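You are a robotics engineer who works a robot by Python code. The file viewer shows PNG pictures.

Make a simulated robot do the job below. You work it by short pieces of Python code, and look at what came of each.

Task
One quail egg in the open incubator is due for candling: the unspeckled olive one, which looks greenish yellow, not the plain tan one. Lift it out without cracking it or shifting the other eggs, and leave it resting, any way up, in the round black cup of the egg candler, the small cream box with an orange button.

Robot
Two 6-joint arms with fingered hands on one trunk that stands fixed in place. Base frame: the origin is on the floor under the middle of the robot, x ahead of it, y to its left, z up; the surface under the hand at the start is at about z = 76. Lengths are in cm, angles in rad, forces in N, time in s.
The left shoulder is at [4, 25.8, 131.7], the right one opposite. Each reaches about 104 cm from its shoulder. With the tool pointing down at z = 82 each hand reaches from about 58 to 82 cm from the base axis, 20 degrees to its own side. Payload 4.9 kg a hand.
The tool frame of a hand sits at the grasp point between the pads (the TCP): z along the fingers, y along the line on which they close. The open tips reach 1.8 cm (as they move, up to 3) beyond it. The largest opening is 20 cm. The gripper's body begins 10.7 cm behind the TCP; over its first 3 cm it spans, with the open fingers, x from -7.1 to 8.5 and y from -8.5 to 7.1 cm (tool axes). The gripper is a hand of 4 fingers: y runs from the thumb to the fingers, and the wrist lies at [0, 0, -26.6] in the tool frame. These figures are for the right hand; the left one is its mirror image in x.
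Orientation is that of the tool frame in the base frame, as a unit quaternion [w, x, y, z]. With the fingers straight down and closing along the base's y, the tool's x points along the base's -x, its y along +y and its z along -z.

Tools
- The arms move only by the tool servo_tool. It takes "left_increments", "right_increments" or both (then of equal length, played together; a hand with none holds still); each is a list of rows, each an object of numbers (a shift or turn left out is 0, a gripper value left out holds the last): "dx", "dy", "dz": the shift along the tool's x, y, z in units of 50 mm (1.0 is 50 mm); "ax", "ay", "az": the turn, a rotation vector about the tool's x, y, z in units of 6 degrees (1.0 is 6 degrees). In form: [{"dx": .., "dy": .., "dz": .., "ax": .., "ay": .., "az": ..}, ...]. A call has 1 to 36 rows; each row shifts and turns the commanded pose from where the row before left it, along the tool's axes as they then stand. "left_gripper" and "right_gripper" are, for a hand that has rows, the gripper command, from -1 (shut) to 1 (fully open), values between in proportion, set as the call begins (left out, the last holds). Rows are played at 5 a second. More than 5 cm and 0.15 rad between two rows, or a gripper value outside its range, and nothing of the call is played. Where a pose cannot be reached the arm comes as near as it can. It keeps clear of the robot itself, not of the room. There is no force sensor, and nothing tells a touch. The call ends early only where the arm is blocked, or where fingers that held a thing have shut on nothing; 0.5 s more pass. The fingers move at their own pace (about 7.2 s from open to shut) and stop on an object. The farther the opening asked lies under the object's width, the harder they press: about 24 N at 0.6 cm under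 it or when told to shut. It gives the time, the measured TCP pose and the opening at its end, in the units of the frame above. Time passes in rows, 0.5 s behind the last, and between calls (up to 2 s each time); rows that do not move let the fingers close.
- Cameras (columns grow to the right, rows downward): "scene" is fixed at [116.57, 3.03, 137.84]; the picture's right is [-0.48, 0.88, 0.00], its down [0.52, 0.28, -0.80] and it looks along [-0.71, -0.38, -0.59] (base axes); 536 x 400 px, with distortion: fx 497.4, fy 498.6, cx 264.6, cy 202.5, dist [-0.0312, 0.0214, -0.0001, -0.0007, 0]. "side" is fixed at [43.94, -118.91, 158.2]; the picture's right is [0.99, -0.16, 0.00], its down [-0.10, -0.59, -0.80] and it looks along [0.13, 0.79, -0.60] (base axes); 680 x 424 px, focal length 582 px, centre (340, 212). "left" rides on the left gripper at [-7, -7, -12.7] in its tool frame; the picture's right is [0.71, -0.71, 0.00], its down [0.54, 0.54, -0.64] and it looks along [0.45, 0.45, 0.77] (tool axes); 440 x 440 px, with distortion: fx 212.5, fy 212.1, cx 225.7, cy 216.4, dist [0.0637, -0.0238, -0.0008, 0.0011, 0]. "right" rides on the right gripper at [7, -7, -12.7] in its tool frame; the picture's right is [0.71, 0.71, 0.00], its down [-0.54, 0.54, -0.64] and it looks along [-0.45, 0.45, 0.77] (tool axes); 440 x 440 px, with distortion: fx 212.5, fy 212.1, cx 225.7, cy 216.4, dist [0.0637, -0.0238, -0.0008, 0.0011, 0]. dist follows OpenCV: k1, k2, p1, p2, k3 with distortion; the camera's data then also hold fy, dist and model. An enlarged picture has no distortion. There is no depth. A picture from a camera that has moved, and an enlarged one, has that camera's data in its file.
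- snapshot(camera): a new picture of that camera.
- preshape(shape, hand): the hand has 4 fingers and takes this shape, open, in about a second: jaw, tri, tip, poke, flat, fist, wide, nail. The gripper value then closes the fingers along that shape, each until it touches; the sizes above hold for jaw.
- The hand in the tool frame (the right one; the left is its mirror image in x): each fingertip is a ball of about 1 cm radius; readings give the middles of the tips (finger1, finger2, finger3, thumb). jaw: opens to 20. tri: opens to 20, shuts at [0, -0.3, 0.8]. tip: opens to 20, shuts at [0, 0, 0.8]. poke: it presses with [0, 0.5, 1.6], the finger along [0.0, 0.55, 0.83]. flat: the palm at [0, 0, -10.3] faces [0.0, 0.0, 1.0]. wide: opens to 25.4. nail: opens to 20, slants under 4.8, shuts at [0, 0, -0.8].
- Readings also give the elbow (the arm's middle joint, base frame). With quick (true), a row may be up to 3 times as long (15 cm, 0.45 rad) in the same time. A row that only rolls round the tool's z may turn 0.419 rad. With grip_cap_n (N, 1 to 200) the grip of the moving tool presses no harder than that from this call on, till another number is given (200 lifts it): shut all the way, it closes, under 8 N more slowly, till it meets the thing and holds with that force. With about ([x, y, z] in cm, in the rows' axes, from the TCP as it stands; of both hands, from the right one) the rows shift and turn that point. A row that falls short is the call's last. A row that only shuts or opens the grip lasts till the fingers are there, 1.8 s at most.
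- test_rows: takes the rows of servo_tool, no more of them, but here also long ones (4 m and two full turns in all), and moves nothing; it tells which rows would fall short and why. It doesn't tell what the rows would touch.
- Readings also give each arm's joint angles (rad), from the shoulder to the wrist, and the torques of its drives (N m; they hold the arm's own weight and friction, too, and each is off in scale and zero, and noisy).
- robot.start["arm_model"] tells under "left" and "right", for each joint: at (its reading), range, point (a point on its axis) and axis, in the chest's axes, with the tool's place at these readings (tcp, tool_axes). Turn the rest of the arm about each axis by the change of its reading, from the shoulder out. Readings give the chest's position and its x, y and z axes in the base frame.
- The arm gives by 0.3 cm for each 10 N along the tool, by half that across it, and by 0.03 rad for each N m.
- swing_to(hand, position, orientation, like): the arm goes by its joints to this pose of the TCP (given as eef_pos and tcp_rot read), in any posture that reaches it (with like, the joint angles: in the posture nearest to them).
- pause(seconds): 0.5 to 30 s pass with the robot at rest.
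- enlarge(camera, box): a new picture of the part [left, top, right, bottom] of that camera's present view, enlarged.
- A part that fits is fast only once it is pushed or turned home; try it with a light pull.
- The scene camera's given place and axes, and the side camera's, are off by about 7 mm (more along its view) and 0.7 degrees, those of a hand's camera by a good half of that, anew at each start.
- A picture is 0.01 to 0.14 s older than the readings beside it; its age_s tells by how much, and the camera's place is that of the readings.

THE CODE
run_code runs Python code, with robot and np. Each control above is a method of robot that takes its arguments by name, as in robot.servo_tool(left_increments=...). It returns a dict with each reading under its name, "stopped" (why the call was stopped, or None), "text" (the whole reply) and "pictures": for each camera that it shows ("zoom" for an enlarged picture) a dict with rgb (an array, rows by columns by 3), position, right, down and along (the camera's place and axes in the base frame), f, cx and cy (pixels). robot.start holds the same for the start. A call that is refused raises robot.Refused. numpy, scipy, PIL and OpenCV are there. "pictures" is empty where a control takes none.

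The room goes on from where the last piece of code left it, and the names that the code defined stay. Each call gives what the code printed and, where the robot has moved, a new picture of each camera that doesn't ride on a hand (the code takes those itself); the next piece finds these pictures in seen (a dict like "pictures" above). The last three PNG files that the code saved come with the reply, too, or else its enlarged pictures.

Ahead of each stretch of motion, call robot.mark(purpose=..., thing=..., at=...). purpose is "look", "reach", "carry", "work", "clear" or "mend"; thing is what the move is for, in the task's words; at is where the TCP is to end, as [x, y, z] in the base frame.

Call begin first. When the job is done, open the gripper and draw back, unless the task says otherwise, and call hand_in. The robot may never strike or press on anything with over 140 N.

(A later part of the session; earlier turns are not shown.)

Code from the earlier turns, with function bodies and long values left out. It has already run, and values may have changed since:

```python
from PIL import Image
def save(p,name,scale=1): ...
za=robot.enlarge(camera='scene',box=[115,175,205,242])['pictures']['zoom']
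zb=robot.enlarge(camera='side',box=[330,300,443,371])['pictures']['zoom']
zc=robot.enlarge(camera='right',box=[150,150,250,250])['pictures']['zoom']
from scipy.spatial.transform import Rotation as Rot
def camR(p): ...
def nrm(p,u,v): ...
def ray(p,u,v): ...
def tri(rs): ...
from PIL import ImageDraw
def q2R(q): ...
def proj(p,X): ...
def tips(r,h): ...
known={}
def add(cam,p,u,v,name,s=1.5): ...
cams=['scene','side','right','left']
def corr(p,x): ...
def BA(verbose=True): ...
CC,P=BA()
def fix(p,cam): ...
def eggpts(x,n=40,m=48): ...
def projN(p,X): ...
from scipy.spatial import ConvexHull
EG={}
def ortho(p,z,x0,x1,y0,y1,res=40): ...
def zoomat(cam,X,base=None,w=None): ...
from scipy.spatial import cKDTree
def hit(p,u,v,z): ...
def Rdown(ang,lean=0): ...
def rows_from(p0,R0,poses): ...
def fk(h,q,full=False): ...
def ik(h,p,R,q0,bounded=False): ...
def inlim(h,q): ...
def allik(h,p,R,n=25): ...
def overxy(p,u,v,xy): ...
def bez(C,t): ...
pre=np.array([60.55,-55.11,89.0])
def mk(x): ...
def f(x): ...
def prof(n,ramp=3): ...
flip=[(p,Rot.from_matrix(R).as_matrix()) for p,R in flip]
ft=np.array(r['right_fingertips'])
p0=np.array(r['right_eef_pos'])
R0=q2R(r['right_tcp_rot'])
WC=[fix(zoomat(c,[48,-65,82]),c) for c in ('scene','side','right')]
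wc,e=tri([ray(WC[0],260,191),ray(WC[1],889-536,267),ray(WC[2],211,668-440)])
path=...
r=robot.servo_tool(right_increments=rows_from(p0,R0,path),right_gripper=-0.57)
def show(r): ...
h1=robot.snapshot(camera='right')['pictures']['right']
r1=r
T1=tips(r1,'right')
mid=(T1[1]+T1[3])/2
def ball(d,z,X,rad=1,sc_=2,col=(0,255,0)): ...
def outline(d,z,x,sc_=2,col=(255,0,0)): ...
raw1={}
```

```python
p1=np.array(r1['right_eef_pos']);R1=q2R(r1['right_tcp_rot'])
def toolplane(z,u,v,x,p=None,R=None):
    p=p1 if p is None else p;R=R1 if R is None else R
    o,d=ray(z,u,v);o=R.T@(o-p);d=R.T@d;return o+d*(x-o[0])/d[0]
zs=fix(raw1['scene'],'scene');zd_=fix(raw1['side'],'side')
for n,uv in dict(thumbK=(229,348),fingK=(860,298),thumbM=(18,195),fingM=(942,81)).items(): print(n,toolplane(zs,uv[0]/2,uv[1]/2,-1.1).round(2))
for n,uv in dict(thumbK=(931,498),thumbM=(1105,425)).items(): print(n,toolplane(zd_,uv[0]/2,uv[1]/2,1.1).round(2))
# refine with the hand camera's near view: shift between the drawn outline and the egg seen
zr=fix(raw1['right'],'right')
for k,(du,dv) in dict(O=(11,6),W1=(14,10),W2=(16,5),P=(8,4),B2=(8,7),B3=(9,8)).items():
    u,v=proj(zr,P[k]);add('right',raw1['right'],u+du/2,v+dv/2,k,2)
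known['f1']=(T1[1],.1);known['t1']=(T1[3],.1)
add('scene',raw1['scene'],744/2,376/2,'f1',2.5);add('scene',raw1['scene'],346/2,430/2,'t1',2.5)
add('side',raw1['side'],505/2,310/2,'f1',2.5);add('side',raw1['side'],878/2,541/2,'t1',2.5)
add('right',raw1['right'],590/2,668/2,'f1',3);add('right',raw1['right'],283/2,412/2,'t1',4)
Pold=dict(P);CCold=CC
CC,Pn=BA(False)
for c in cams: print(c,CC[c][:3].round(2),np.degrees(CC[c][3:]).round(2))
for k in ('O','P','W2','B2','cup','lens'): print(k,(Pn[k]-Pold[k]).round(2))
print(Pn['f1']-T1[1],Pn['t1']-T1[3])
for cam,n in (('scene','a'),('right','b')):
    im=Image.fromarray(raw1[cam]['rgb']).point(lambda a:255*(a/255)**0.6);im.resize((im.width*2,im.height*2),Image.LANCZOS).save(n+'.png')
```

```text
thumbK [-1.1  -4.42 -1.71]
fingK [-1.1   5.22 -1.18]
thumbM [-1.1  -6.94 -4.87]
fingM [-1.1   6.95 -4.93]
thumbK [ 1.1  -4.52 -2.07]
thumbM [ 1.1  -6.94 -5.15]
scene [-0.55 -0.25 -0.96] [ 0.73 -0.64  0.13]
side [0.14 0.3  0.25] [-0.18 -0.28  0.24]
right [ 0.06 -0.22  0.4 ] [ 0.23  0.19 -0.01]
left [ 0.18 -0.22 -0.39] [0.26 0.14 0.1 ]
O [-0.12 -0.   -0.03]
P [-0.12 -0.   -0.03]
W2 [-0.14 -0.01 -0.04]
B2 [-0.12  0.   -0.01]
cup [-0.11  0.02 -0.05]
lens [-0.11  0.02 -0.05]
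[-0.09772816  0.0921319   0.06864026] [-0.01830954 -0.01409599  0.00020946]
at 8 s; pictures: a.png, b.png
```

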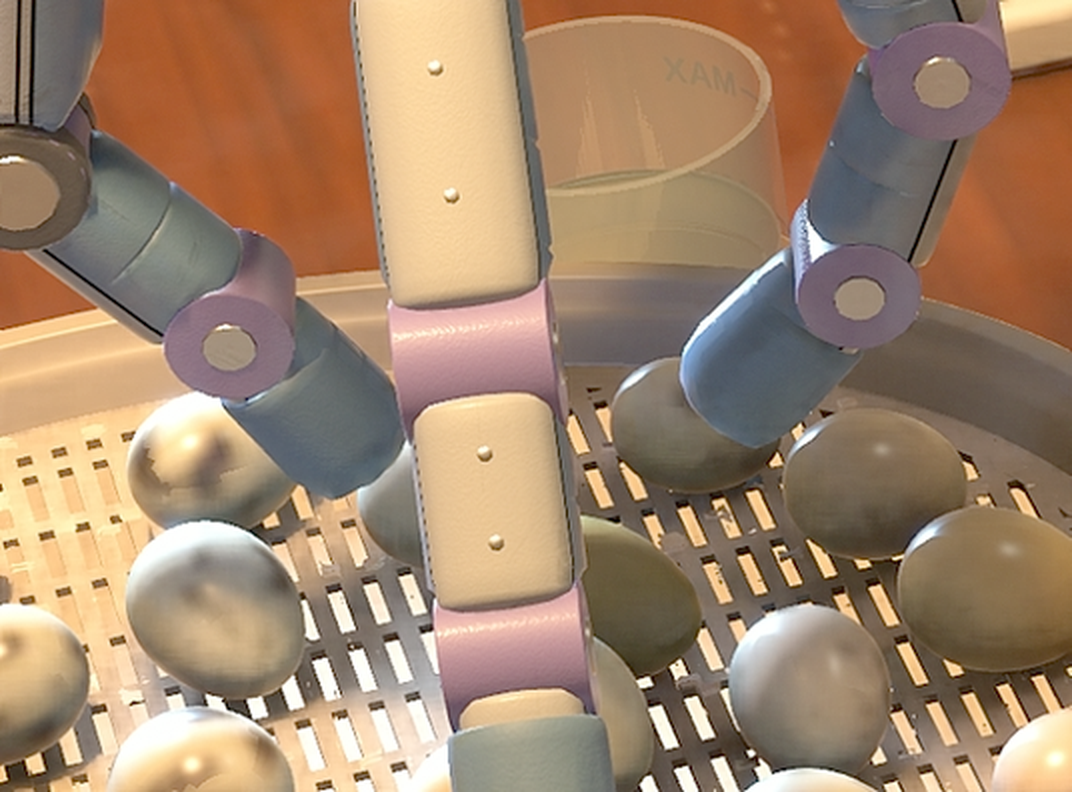

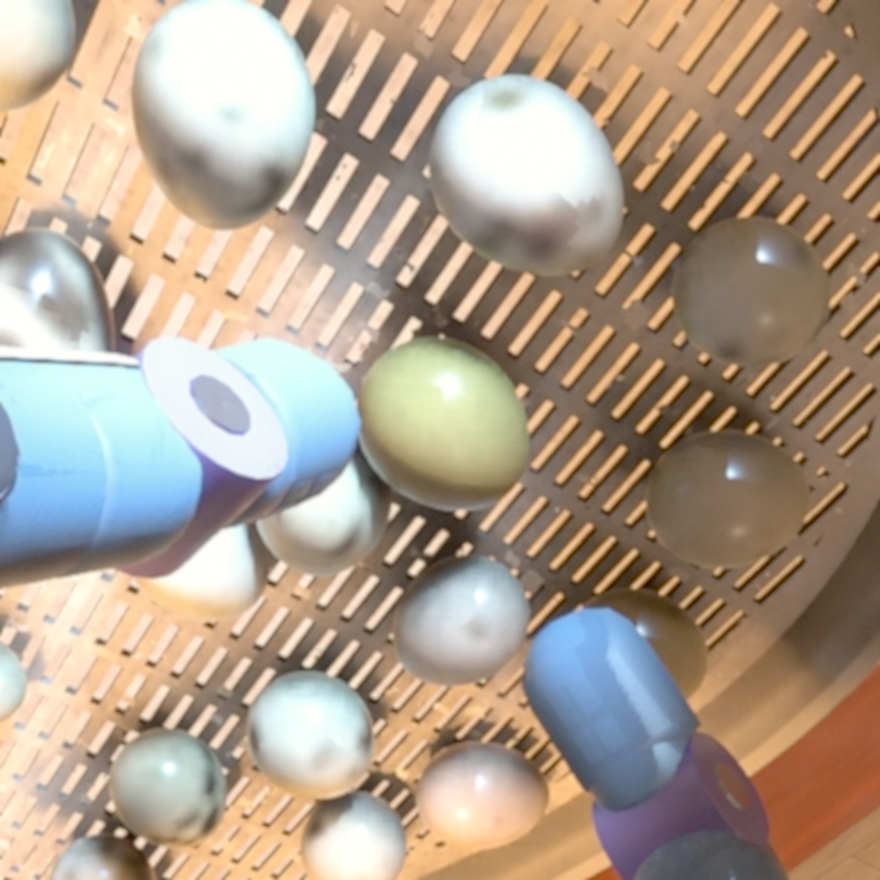

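```python
sh=Pn['O']-Pold['O']
EG2={k:np.r_[x[:3]+sh,x[3:]] for k,x in EG.items()}
EP={k:eggpts(x,200,200) for k,x in EG2.items()};TR={k:cKDTree(v) for k,v in EP.items()}
O=EG2['O'][:3];print(O)
segs={'f':(np.array([0.04,3.2,.76]),np.array([0.04,5.25,-1.25])),'t':(np.array([0.05,-3.06,.82]),np.array([0.05,-4.5,-1.8]))}
def evalg(ang,dx,dy,dz):
    R=Rdown(ang);p=O+[0,0,dz+.8]+R@[dx,dy,0];out=[];cs=[]
    for n,(a,b) in segs.items():
        t=np.linspace(0,1,12);X=p+(a+t[:,None]*(b-a))@R.T;rad=1.05+.2*t
        d={k:(tr.query(X)[0]-rad).min() for k,tr in TR.items()}
        out.append(' '.join(f'{k}:{v:.2f}' for k,v in sorted(d.items(),key=lambda a:a[1])[:3]))
        ys=np.linspace(a[1],0,400);X=p+np.c_[0*ys+a[0],ys,0*ys+a[2]]@R.T;dd,ii=TR['O'].query(X);j=np.argmax(dd<1)
        c=EP['O'][ii[j]];cs.append((c,(c-X[j])/np.linalg.norm(c-X[j])))
    l=cs[1][0]-cs[0][0];w=np.linalg.norm(l);l/=w
    print(ang,dx,dy,dz,out,'w %.2f'%w,'cone',np.degrees(np.arccos([cs[0][1]@l,-cs[1][1]@l])).round(0),'net',(R.T@(cs[0][1]+cs[1][1])).round(2))
for ang in (128,131):
  for dz in (-.1,.1,.25):
    for dx in (-.1,0,.1): evalg(ang,dx,-.05,dz)
```

```text
[ 60.42638318 -55.11068693  82.45005545]
128 -0.1 -0.05 -0.1 ['T:-0.26 P:0.21 O:0.36', 'W2:0.22 O:0.30 N1:1.26'] w 3.52 cone [10. 12.] net [ 0.04 -0.   -0.01]
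128 0 -0.05 -0.1 ['T:-0.22 P:0.31 O:0.36', 'W2:0.19 O:0.30 W1:1.33'] w 3.52 cone [11. 10.] net [-0.06  0.   -0.  ]
128 0.1 -0.05 -0.1 ['T:-0.18 B2:0.28 O:0.37', 'W2:0.17 O:0.30 W1:1.23'] w 3.51 cone [13. 11.] net [-0.16  0.01 -0.02]
128 -0.1 -0.05 0.1 ['T:-0.12 P:0.23 O:0.39', 'O:0.29 W2:0.32 N1:1.27'] w 3.51 cone [16.  7.] net [0.03 0.02 0.17]
128 0 -0.05 0.1 ['T:-0.08 P:0.33 O:0.39', 'O:0.28 W2:0.30 W1:1.33'] w 3.51 cone [16.  6.] net [-0.06  0.02  0.16]
128 0.1 -0.05 0.1 ['T:-0.04 B2:0.34 O:0.40', 'W2:0.28 O:0.28 W1:1.23'] w 3.51 cone [18.  5.] net [-0.15  0.03  0.2 ]
128 -0.1 -0.05 0.25 ['T:-0.01 P:0.27 O:0.42', 'O:0.28 W2:0.40 N1:1.27'] w 3.49 cone [19.  4.] net [0.04 0.04 0.31]
128 0 -0.05 0.25 ['T:0.03 P:0.36 O:0.42', 'O:0.28 W2:0.38 W1:1.34'] w 3.49 cone [21.  2.] net [-0.07  0.04  0.32]
128 0.1 -0.05 0.25 ['T:0.06 B2:0.39 O:0.43', 'O:0.28 W2:0.36 W1:1.24'] w 3.48 cone [22.  2.] net [-0.16  0.05  0.31]
131 -0.1 -0.05 -0.1 ['T:-0.16 B2:0.27 O:0.37', 'W2:0.28 O:0.31 N1:1.15'] w 3.51 cone [11. 11.] net [ 0.01 -0.    0.  ]
131 0 -0.05 -0.1 ['T:-0.11 B2:0.18 O:0.37', 'W2:0.25 O:0.30 N1:1.22'] w 3.51 cone [13. 10.] net [-0.09  0.    0.  ]
131 0.1 -0.05 -0.1 ['T:-0.06 B2:0.09 O:0.38', 'W2:0.22 O:0.30 N1:1.29'] w 3.50 cone [14. 10.] net [-0.18  0.01 -0.02]
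131 -0.1 -0.05 0.1 ['T:-0.02 B2:0.33 O:0.39', 'O:0.29 W2:0.39 N1:1.15'] w 3.50 cone [16.  7.] net [0.02 0.02 0.18]
131 0 -0.05 0.1 ['T:0.03 B2:0.24 O:0.40', 'O:0.29 W2:0.35 N1:1.22'] w 3.50 cone [17.  7.] net [-0.06  0.03  0.16]
131 0.1 -0.05 0.1 ['T:0.08 B2:0.15 O:0.41', 'O:0.29 W2:0.32 N1:1.29'] w 3.49 cone [18.  5.] net [-0.18  0.03  0.18]
131 -0.1 -0.05 0.25 ['T:0.08 B2:0.39 O:0.42', 'O:0.29 W2:0.46 N1:1.16'] w 3.48 cone [19.  5.] net [0.01 0.04 0.31]
131 0 -0.05 0.25 ['T:0.13 B2:0.30 O:0.43', 'O:0.29 W2:0.43 N1:1.23'] w 3.47 cone [20.  4.] net [-0.06  0.04  0.29]
131 0.1 -0.05 0.25 ['T:0.18 B2:0.21 O:0.44', 'O:0.29 W2:0.40 N1:1.30'] w 3.47 cone [21.  2.] net [-0.16  0.05  0.29]
at 8 s; pictures: none, as the robot has not moved
```

```python
vs=[fix(za,'scene'),fix(zb,'side'),fix(zc,'right')]
M=Image.new('RGB',(1350,450));crT=[]
for i,v in enumerate(vs):
    u0,v0=proj(v,EG2['T'][:3]);x0,y0=int(u0)-75,int(v0)-75
    im=Image.fromarray(v['rgb']).crop((x0,y0,x0+150,y0+150)).resize((450,450),Image.BICUBIC);d=ImageDraw.Draw(im)
    uv=(projN(v,eggpts(EG2['T']))-[x0,y0])*3
    for j in ConvexHull(uv).vertices[::3]: d.ellipse([*(uv[j]-1.5),*(uv[j]+1.5)],fill='blue')
    M.paste(im,(450*i,0));crT.append((x0-150*i,y0))
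M.save('a.png')
# finger outline against a capsule of radius 1
z=fix(raw1['scene'],'scene')
im=Image.fromarray(z['rgb']).point(lambda a:255*(a/255)**0.6);im=im.resize((im.width*2,im.height*2),Image.LANCZOS);d=ImageDraw.Draw(im)
for a,b in segs.values():
    for t in (0,.5,1): ball(d,z,p1+R1@(a+t*(b-a)))
im.save('b.png')
for n,uv in dict(thumbK=(229,348),fingK=(860,298),thumbM=(18,195),fingM=(942,81)).items(): print(n,toolplane(z,uv[0]/2,uv[1]/2,-1.1).round(2))
```

```text
thumbK [-1.1  -4.34 -1.71]
fingK [-1.1   5.28 -1.21]
thumbM [-1.1  -6.88 -4.86]
fingM [-1.1   7.   -4.95]
at 8 s; pictures: a.png, b.png
```

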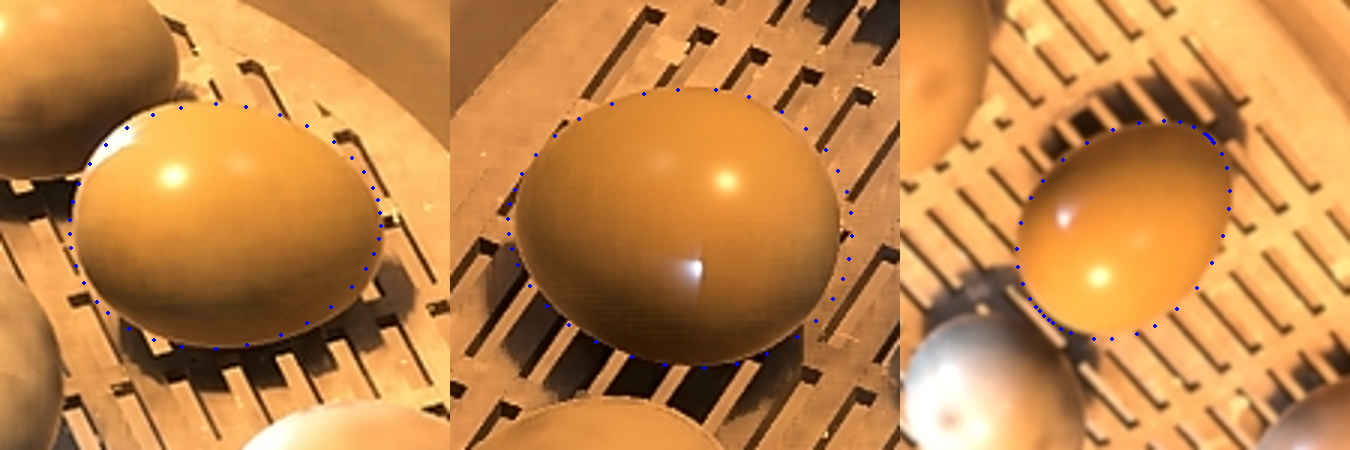

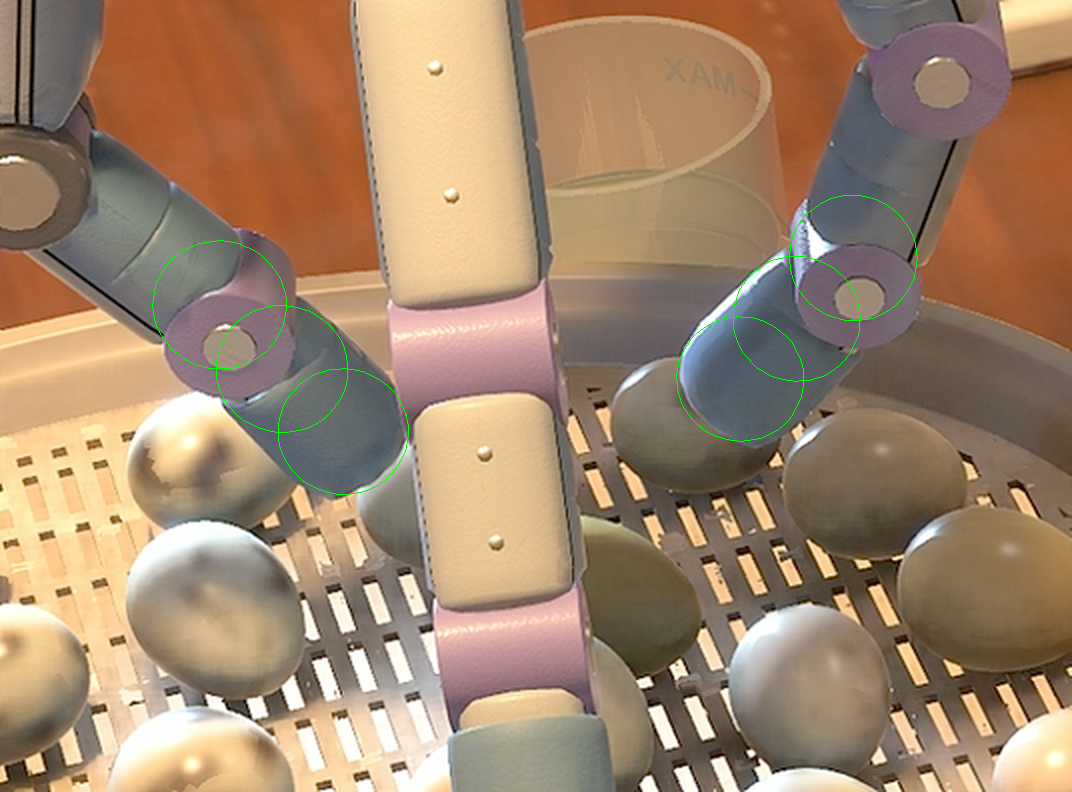

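```python
Rg=Rdown(131.5);pg=O+[0,0,.15+.8]+Rg@[-.04,-.1,0];print(pg)
def pose(r): return np.array(r['right_eef_pos']),q2R(r['right_tcp_rot'])
def slerp(Ra,Rb,t): return Ra@Rot.from_rotvec(Rot.from_matrix(Ra.T@Rb).as_rotvec()*t).as_matrix()
robot.mark(purpose='reach',thing='the unspeckled olive quail egg',at=pg.round(2).tolist())
tgt=pg+[0,0,1.4];path=[]
for t,l in ((.2,.4),(.5,.8),(.8,1),(1,1)):
    path.append((np.r_[p1[:2]+(tgt-p1)[:2]*l,p1[2]+(tgt-p1)[2]*t],slerp(R1,Rg,l)))
r2=robot.servo_tool(right_increments=rows_from(p1,R1,path));show(r2)
def look(r,X,eggs=True,w=170,extra=None):
    T=tips(r,'right');h=robot.snapshot(camera='right')['pictures']['right'];raw={}
    for cam,n in (('scene','a'),('side','b'),('right','c')):
        raw[cam]=zoomat(cam,X,base=h if cam=='right' else None,w=w if cam=='right' else None)
        z=fix(raw[cam],cam)
        im=Image.fromarray(z['rgb']).point(lambda a:255*(a/255)**0.75);im=im.resize((im.width*2,im.height*2),Image.LANCZOS);d=ImageDraw.Draw(im)
        for Y in T[[1,3]]: ball(d,z,Y)
        if eggs:
            for k in EG2: outline(d,z,EG2[k])
        if extra: extra(d,z)
        im.save(n+'.png')
    return raw
raw2=look(r2,O+[0,0,1])
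```

```text
[ 60.52260341 -55.1590777   83.40005545]
None 8.7
right_eef_pos [60.51, -54.95, 84.81]
right_tcp_rot [0.001, -0.355, 0.935, -0.002]
right_finger_gap 4.4
right_shape tip
right_fingertips [[14.57, 0.0, -1.25], [0.04, 3.13, 0.78], [-14.62, 0.04, -1.32], [0.05, -3.03, 0.82]]
right_joint angles [0.501, 0.574, 0.0, 1.236, 1.302, -2.229, -1.684]
right_joint torques [23.32, 19.88, 0.42, 13.02, -0.37, -0.18, 0.32]
right_elbow [22.04, -46.13, 105.85]
right joints allow a turn about the tool's z of [4.538, -1.222]
[[-0.748 -0.664 -0.   ]
 [-0.664  0.748 -0.004]
 [ 0.003 -0.003 -1.   ]]
at 9 s; pictures: scene, side, a.png, b.png, c.png
```

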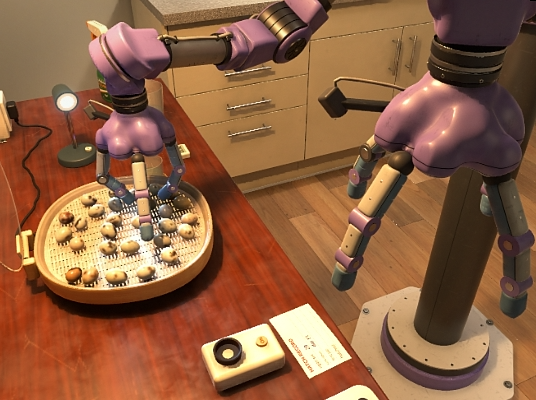

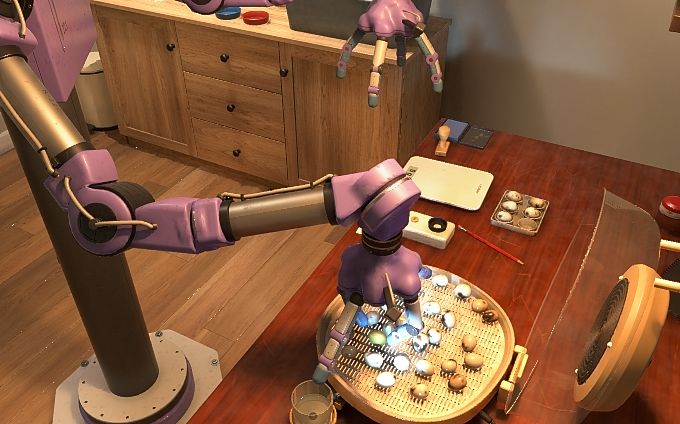

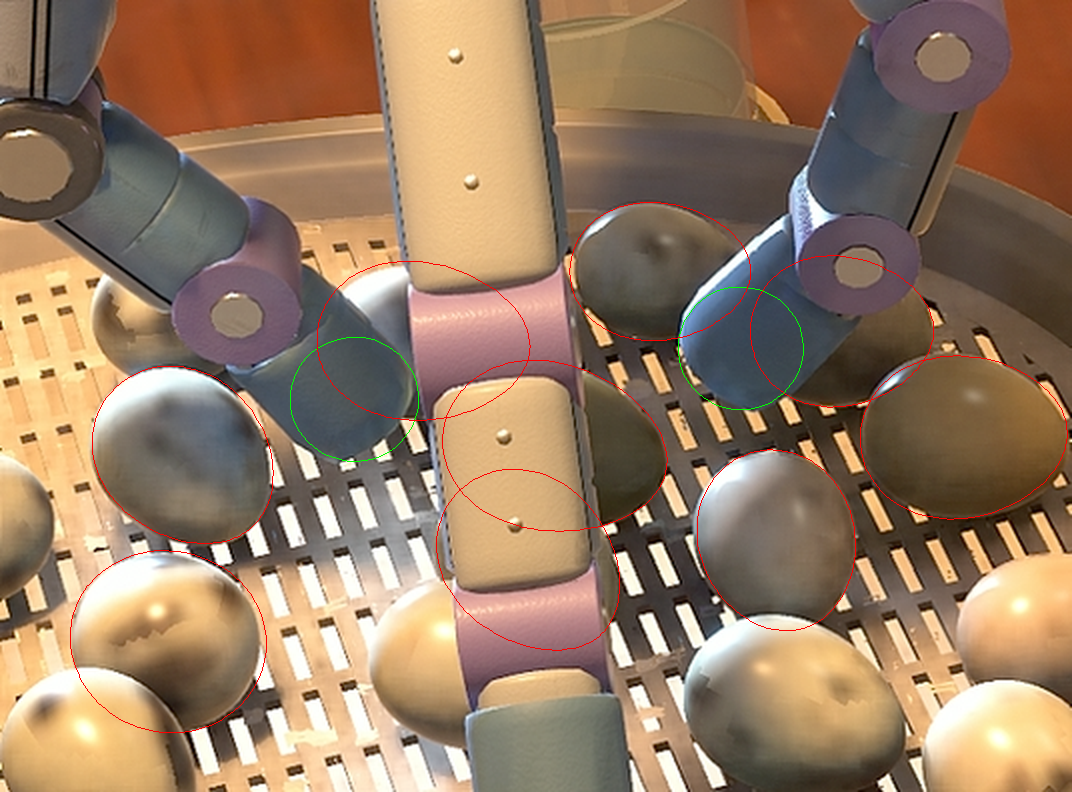

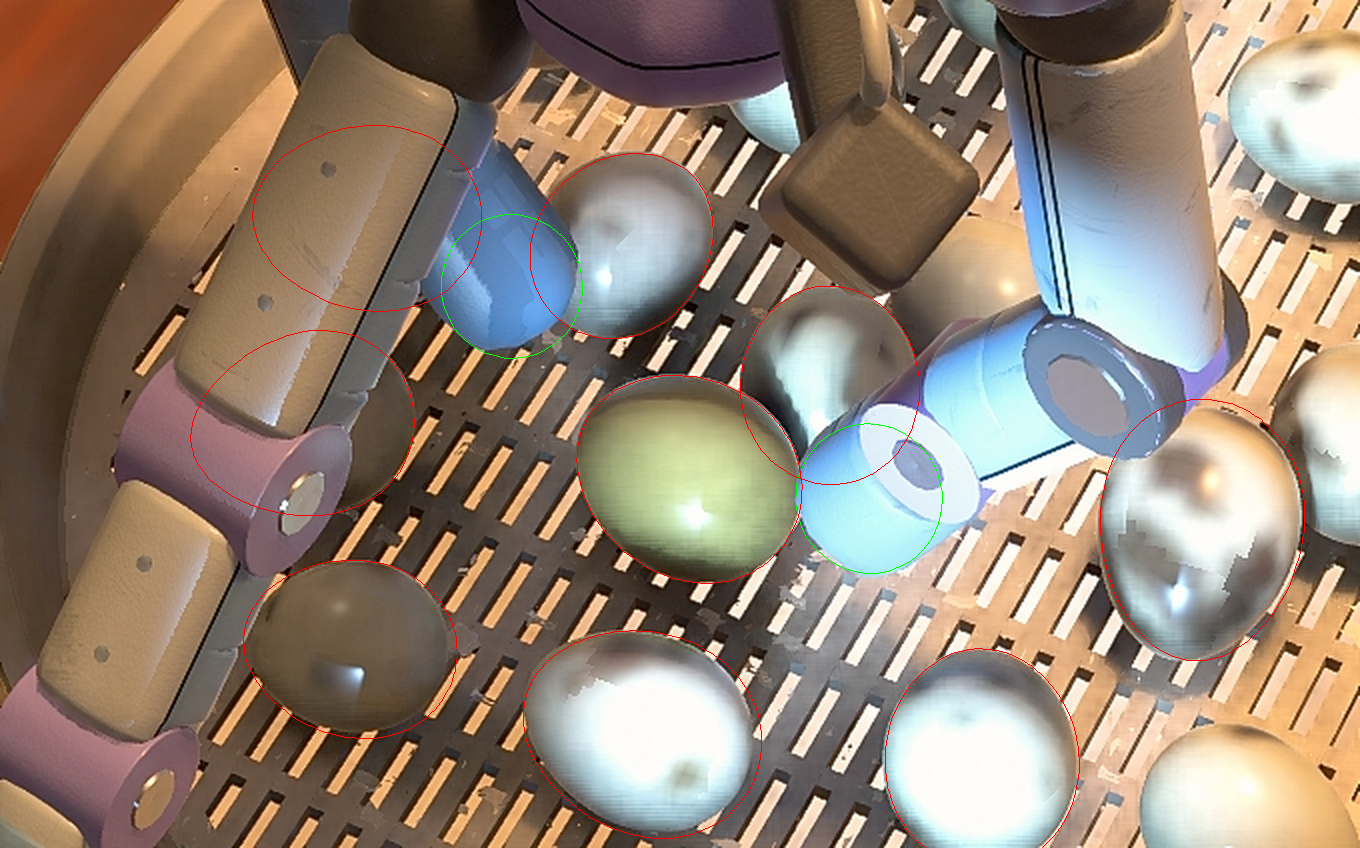

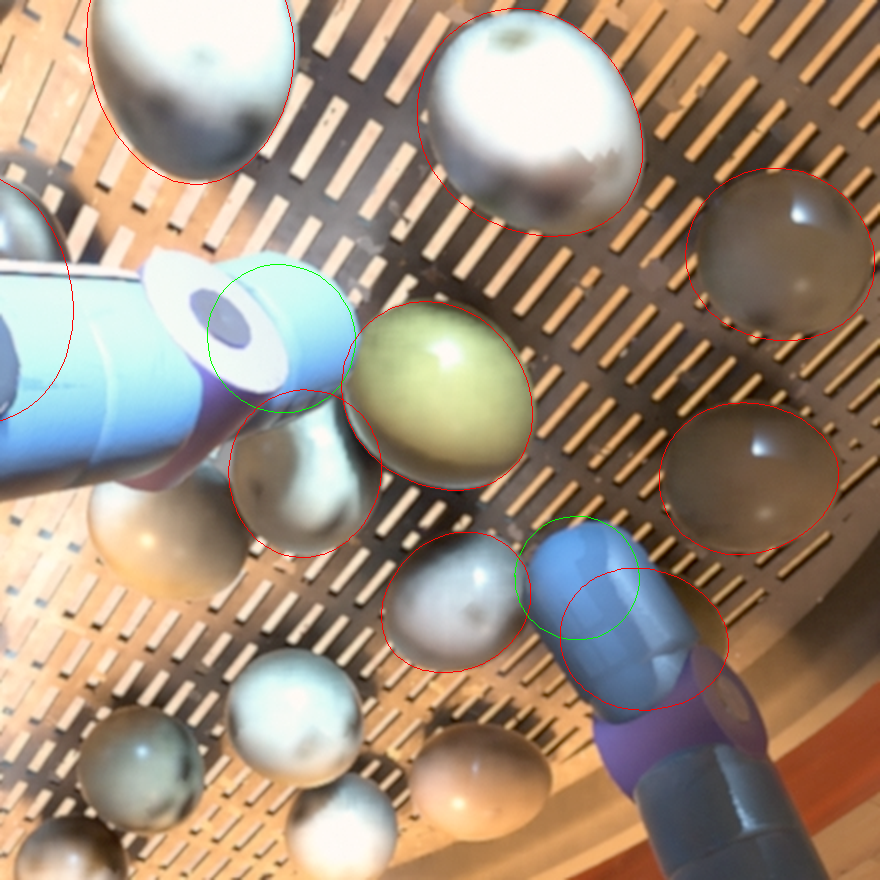

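```python
p2,R2=pose(r2);path=[]
for t,l in ((.15,.6),(.4,1),(.7,1),(.9,1),(1,1)):
    path.append((np.r_[p2[:2]+(pg-p2)[:2]*l,p2[2]+(pg-p2)[2]*t],slerp(R2,Rg,l)))
r3=robot.servo_tool(right_increments=rows_from(p2,R2,path));show(r3)
raw3=look(r3,O+[0,0,.5])
```

```text
None 10.0
right_eef_pos [60.5, -55.31, 83.38]
right_tcp_rot [0.001, -0.354, 0.935, 0.002]
right_finger_gap 4.4
right_shape tip
right_fingertips [[14.57, 0.0, -1.25], [0.04, 3.13, 0.78], [-14.62, 0.04, -1.32], [0.05, -3.03, 0.82]]
right_joint angles [0.499, 0.569, 0.0, 1.201, 1.272, -2.183, -1.726]
right_joint torques [25.26, 18.93, 0.45, 13.17, -0.32, 0.09, 0.39]
right_elbow [21.77, -45.63, 105.77]
right joints allow a turn about the tool's z of [4.712, -1.222]
[[-0.749 -0.662 -0.003]
 [-0.662  0.749  0.003]
 [ 0.     0.004 -1.   ]]
at 10 s; pictures: scene, side, a.png, b.png, c.png
```

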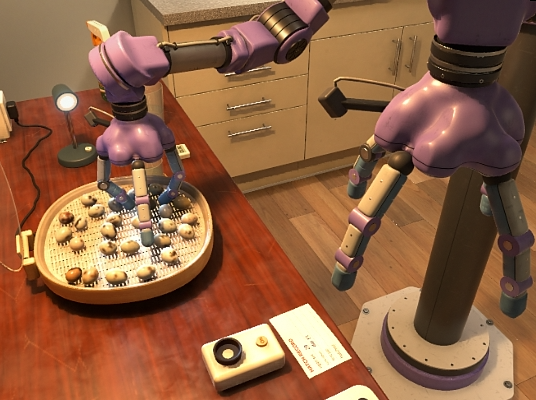

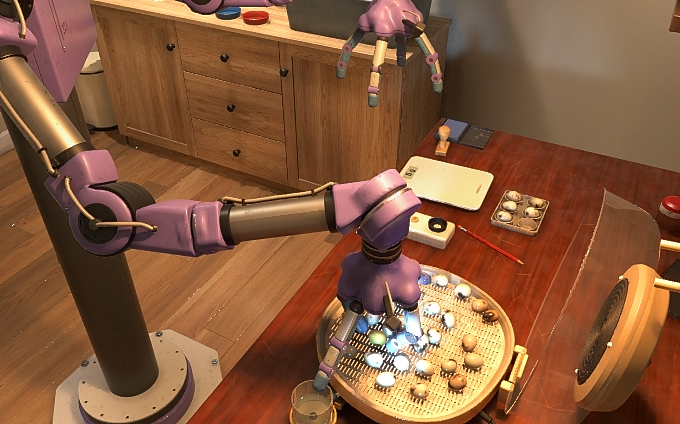

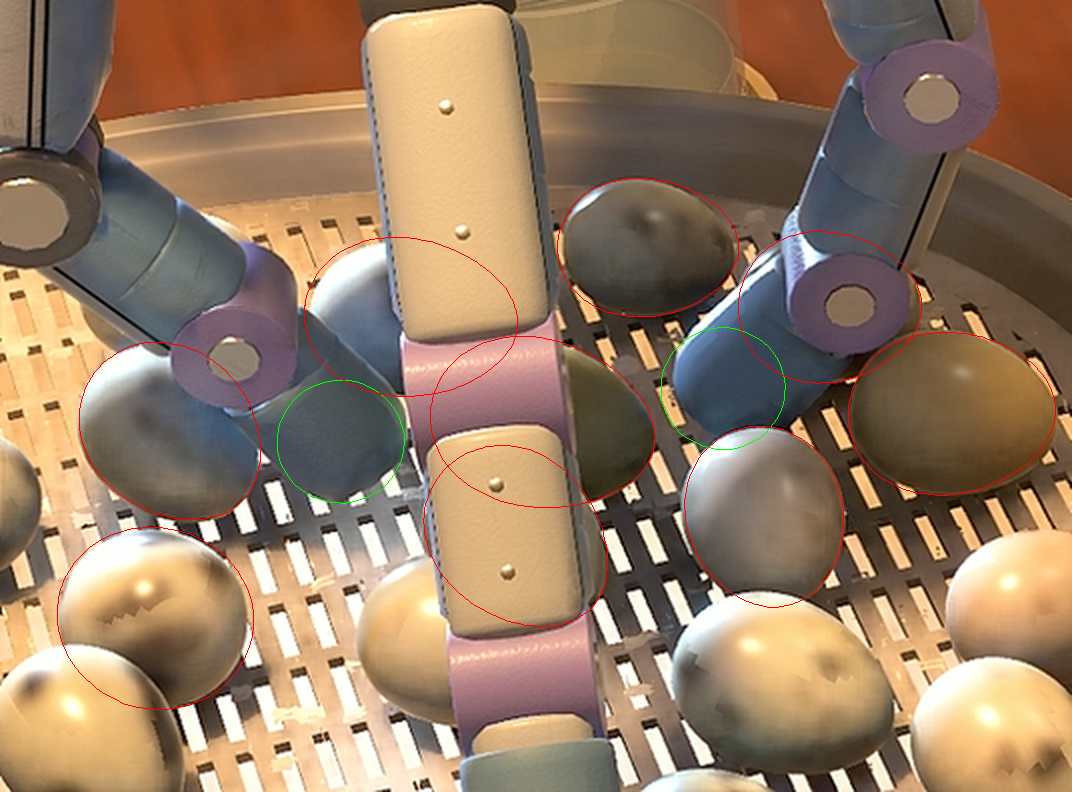

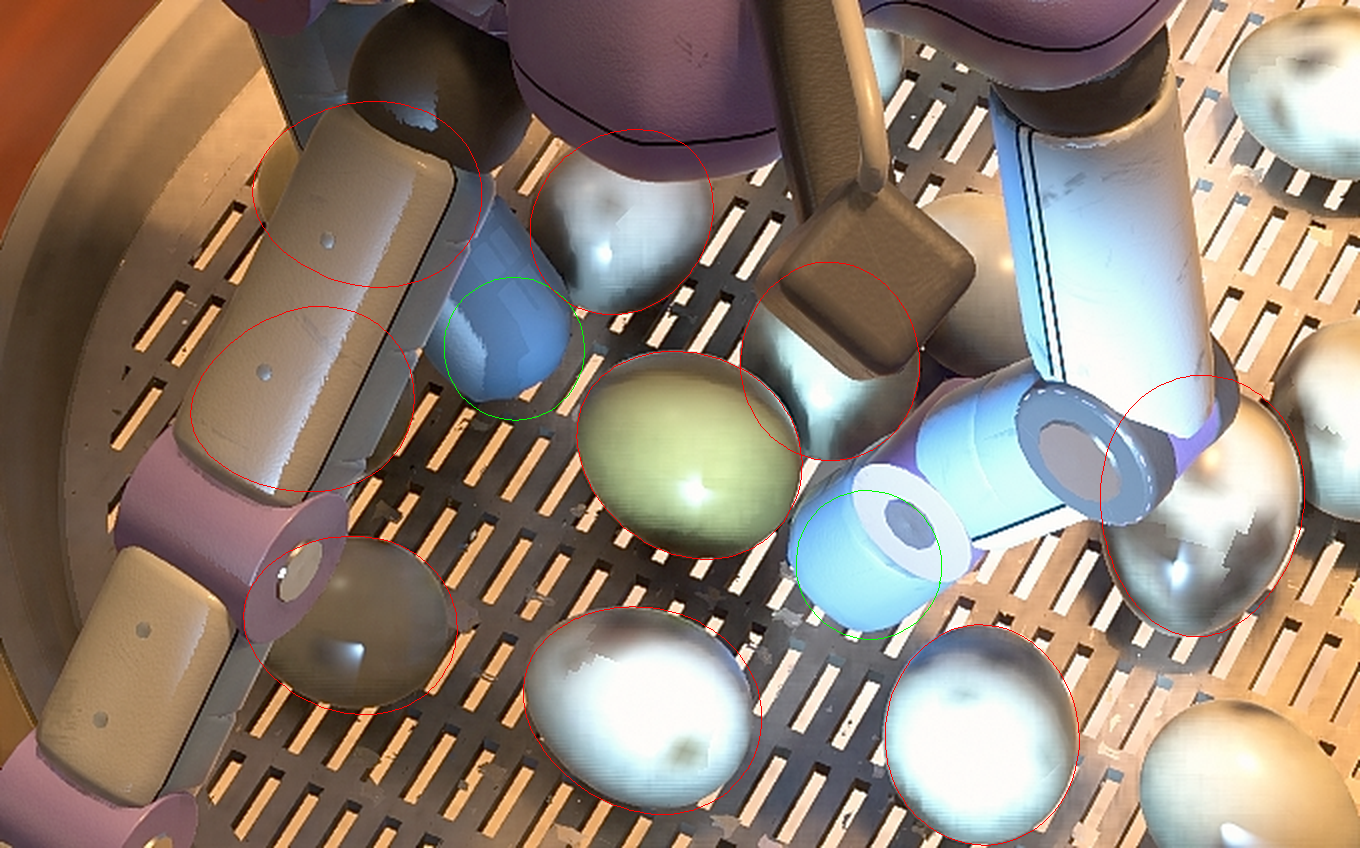

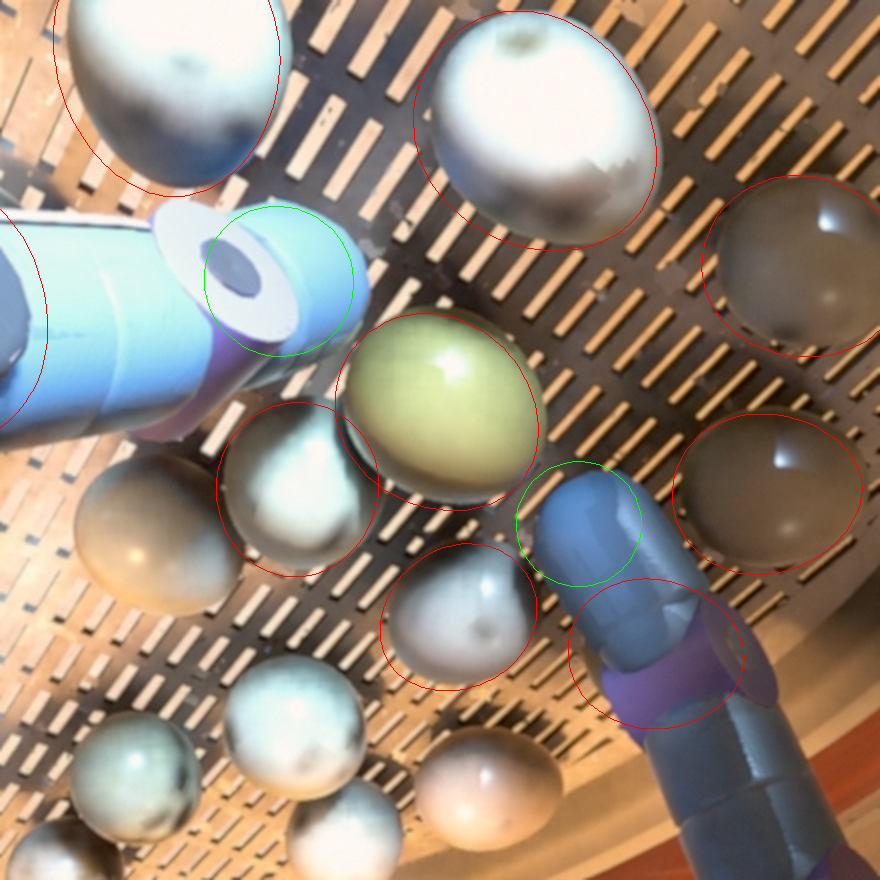

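```python
r4=robot.servo_tool(right_increments=[{'dx':-0.02},{},{}],right_gripper=-1,grip_cap_n=3);show(r4)
raw4=look(r4,O+[0,0,.5])
```

```text
None 11.1
right_eef_pos [60.58, -55.17, 83.41]
right_tcp_rot [0.001, -0.354, 0.935, 0.001]
right_finger_gap 3.35
right_shape tip
right_fingertips [[14.4, -0.02, -1.15], [0.02, 2.56, 0.93], [-14.26, -0.01, -0.98], [0.02, -2.51, 0.79]]
right_joint angles [0.501, 0.567, 0.0, 1.204, 1.271, -2.185, -1.723]
right_joint torques [24.17, 19.66, 0.34, 12.58, -0.32, -0.26, 0.47]
right_elbow [21.86, -45.83, 105.42]
right joints allow a turn about the tool's z of [4.712, -1.222]
[[-0.749 -0.662 -0.003]
 [-0.662  0.749  0.001]
 [ 0.001  0.003 -1.   ]]
at 11 s; pictures: scene, side, a.png, b.png, c.png
```

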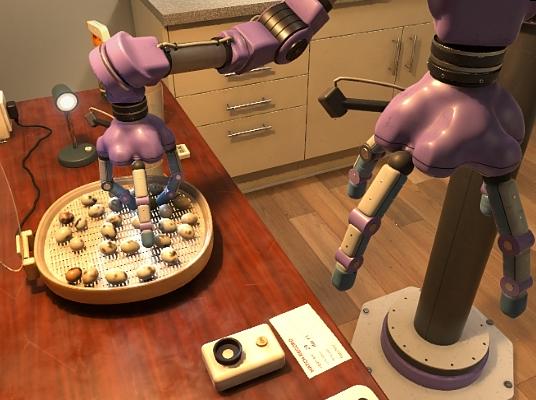

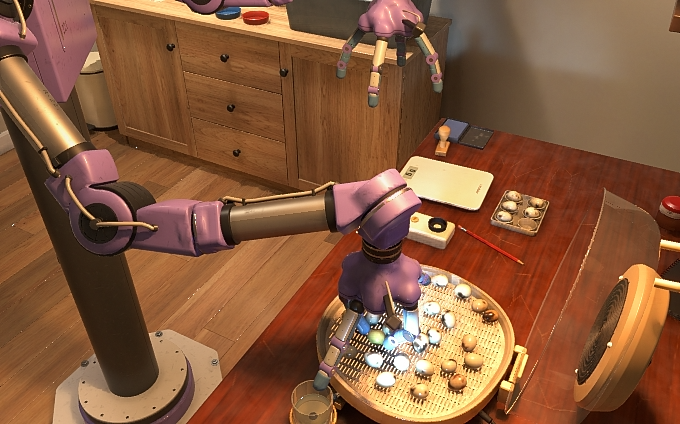

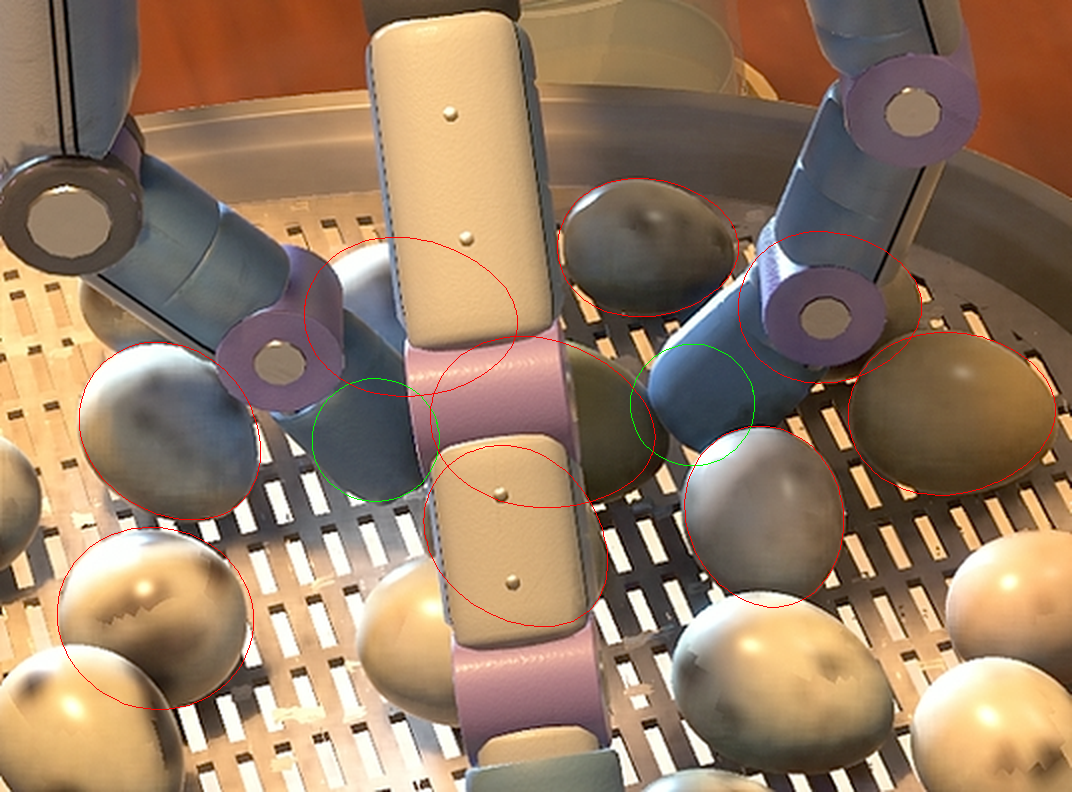

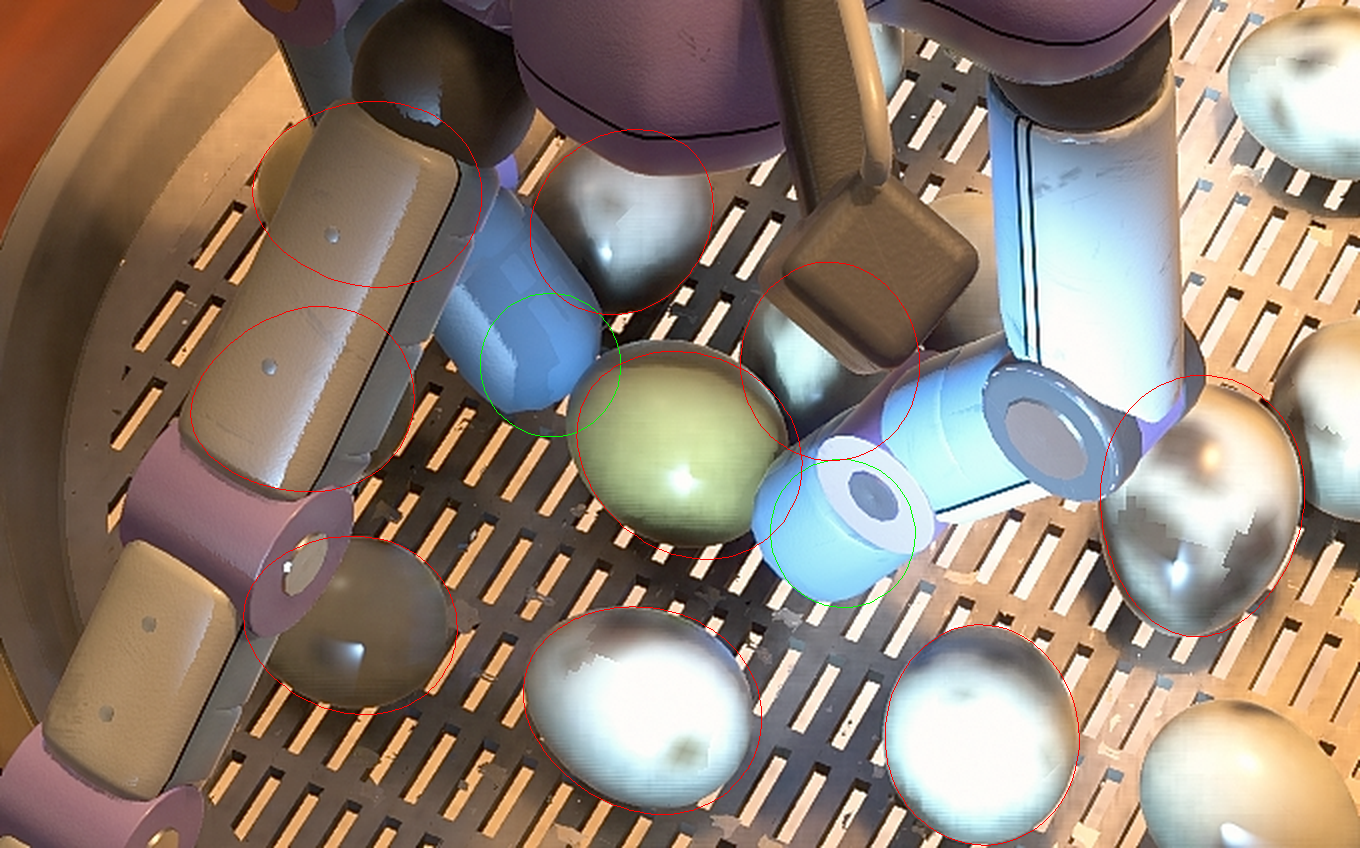

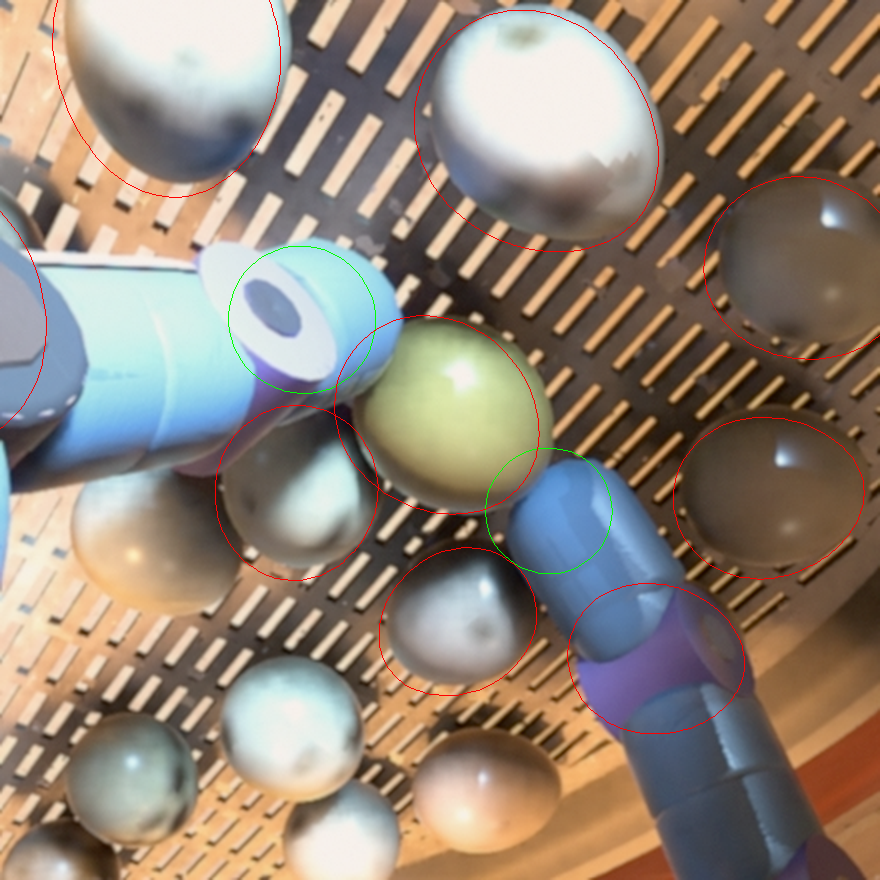

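```python
p4,R4=pose(r4)
robot.mark(purpose='carry',thing='the olive egg, to the black cup of the egg candler',at=[80.5,-24.1,82.1])
path=[(p4+R4[:,0]*x+[0,0,z],R4) for x,z in ((.03,.2),(.08,.6),(.12,1.3),(.12,2.2),(.1,3.2),(.05,4.1),(0,4.6))]
r5=robot.servo_tool(right_increments=rows_from(p4,R4,path));show(r5)
raw5=look(r5,O+[0,0,3])
```

```text
None 12.9
right_eef_pos [60.53, -55.01, 88.26]
right_tcp_rot [0.001, -0.354, 0.935, 0.001]
right_finger_gap 3.08
right_shape tip
right_fingertips [[13.65, -0.03, -0.56], [0.02, 2.56, 0.93], [-13.31, 0.0, -0.3], [0.07, -2.36, 0.81]]
right_joint angles [0.529, 0.595, 0.0, 1.269, 1.396, -2.337, -1.6]
right_joint torques [25.45, 19.73, 0.94, 12.14, -0.28, -0.3, 0.48]
right_elbow [22.6, -46.82, 106.59]
right joints allow a turn about the tool's z of [4.538, -1.396]
[[-0.749 -0.662 -0.003]
 [-0.662  0.749  0.001]
 [ 0.001  0.003 -1.   ]]
at 13 s; pictures: scene, side, a.png, b.png, c.png
```

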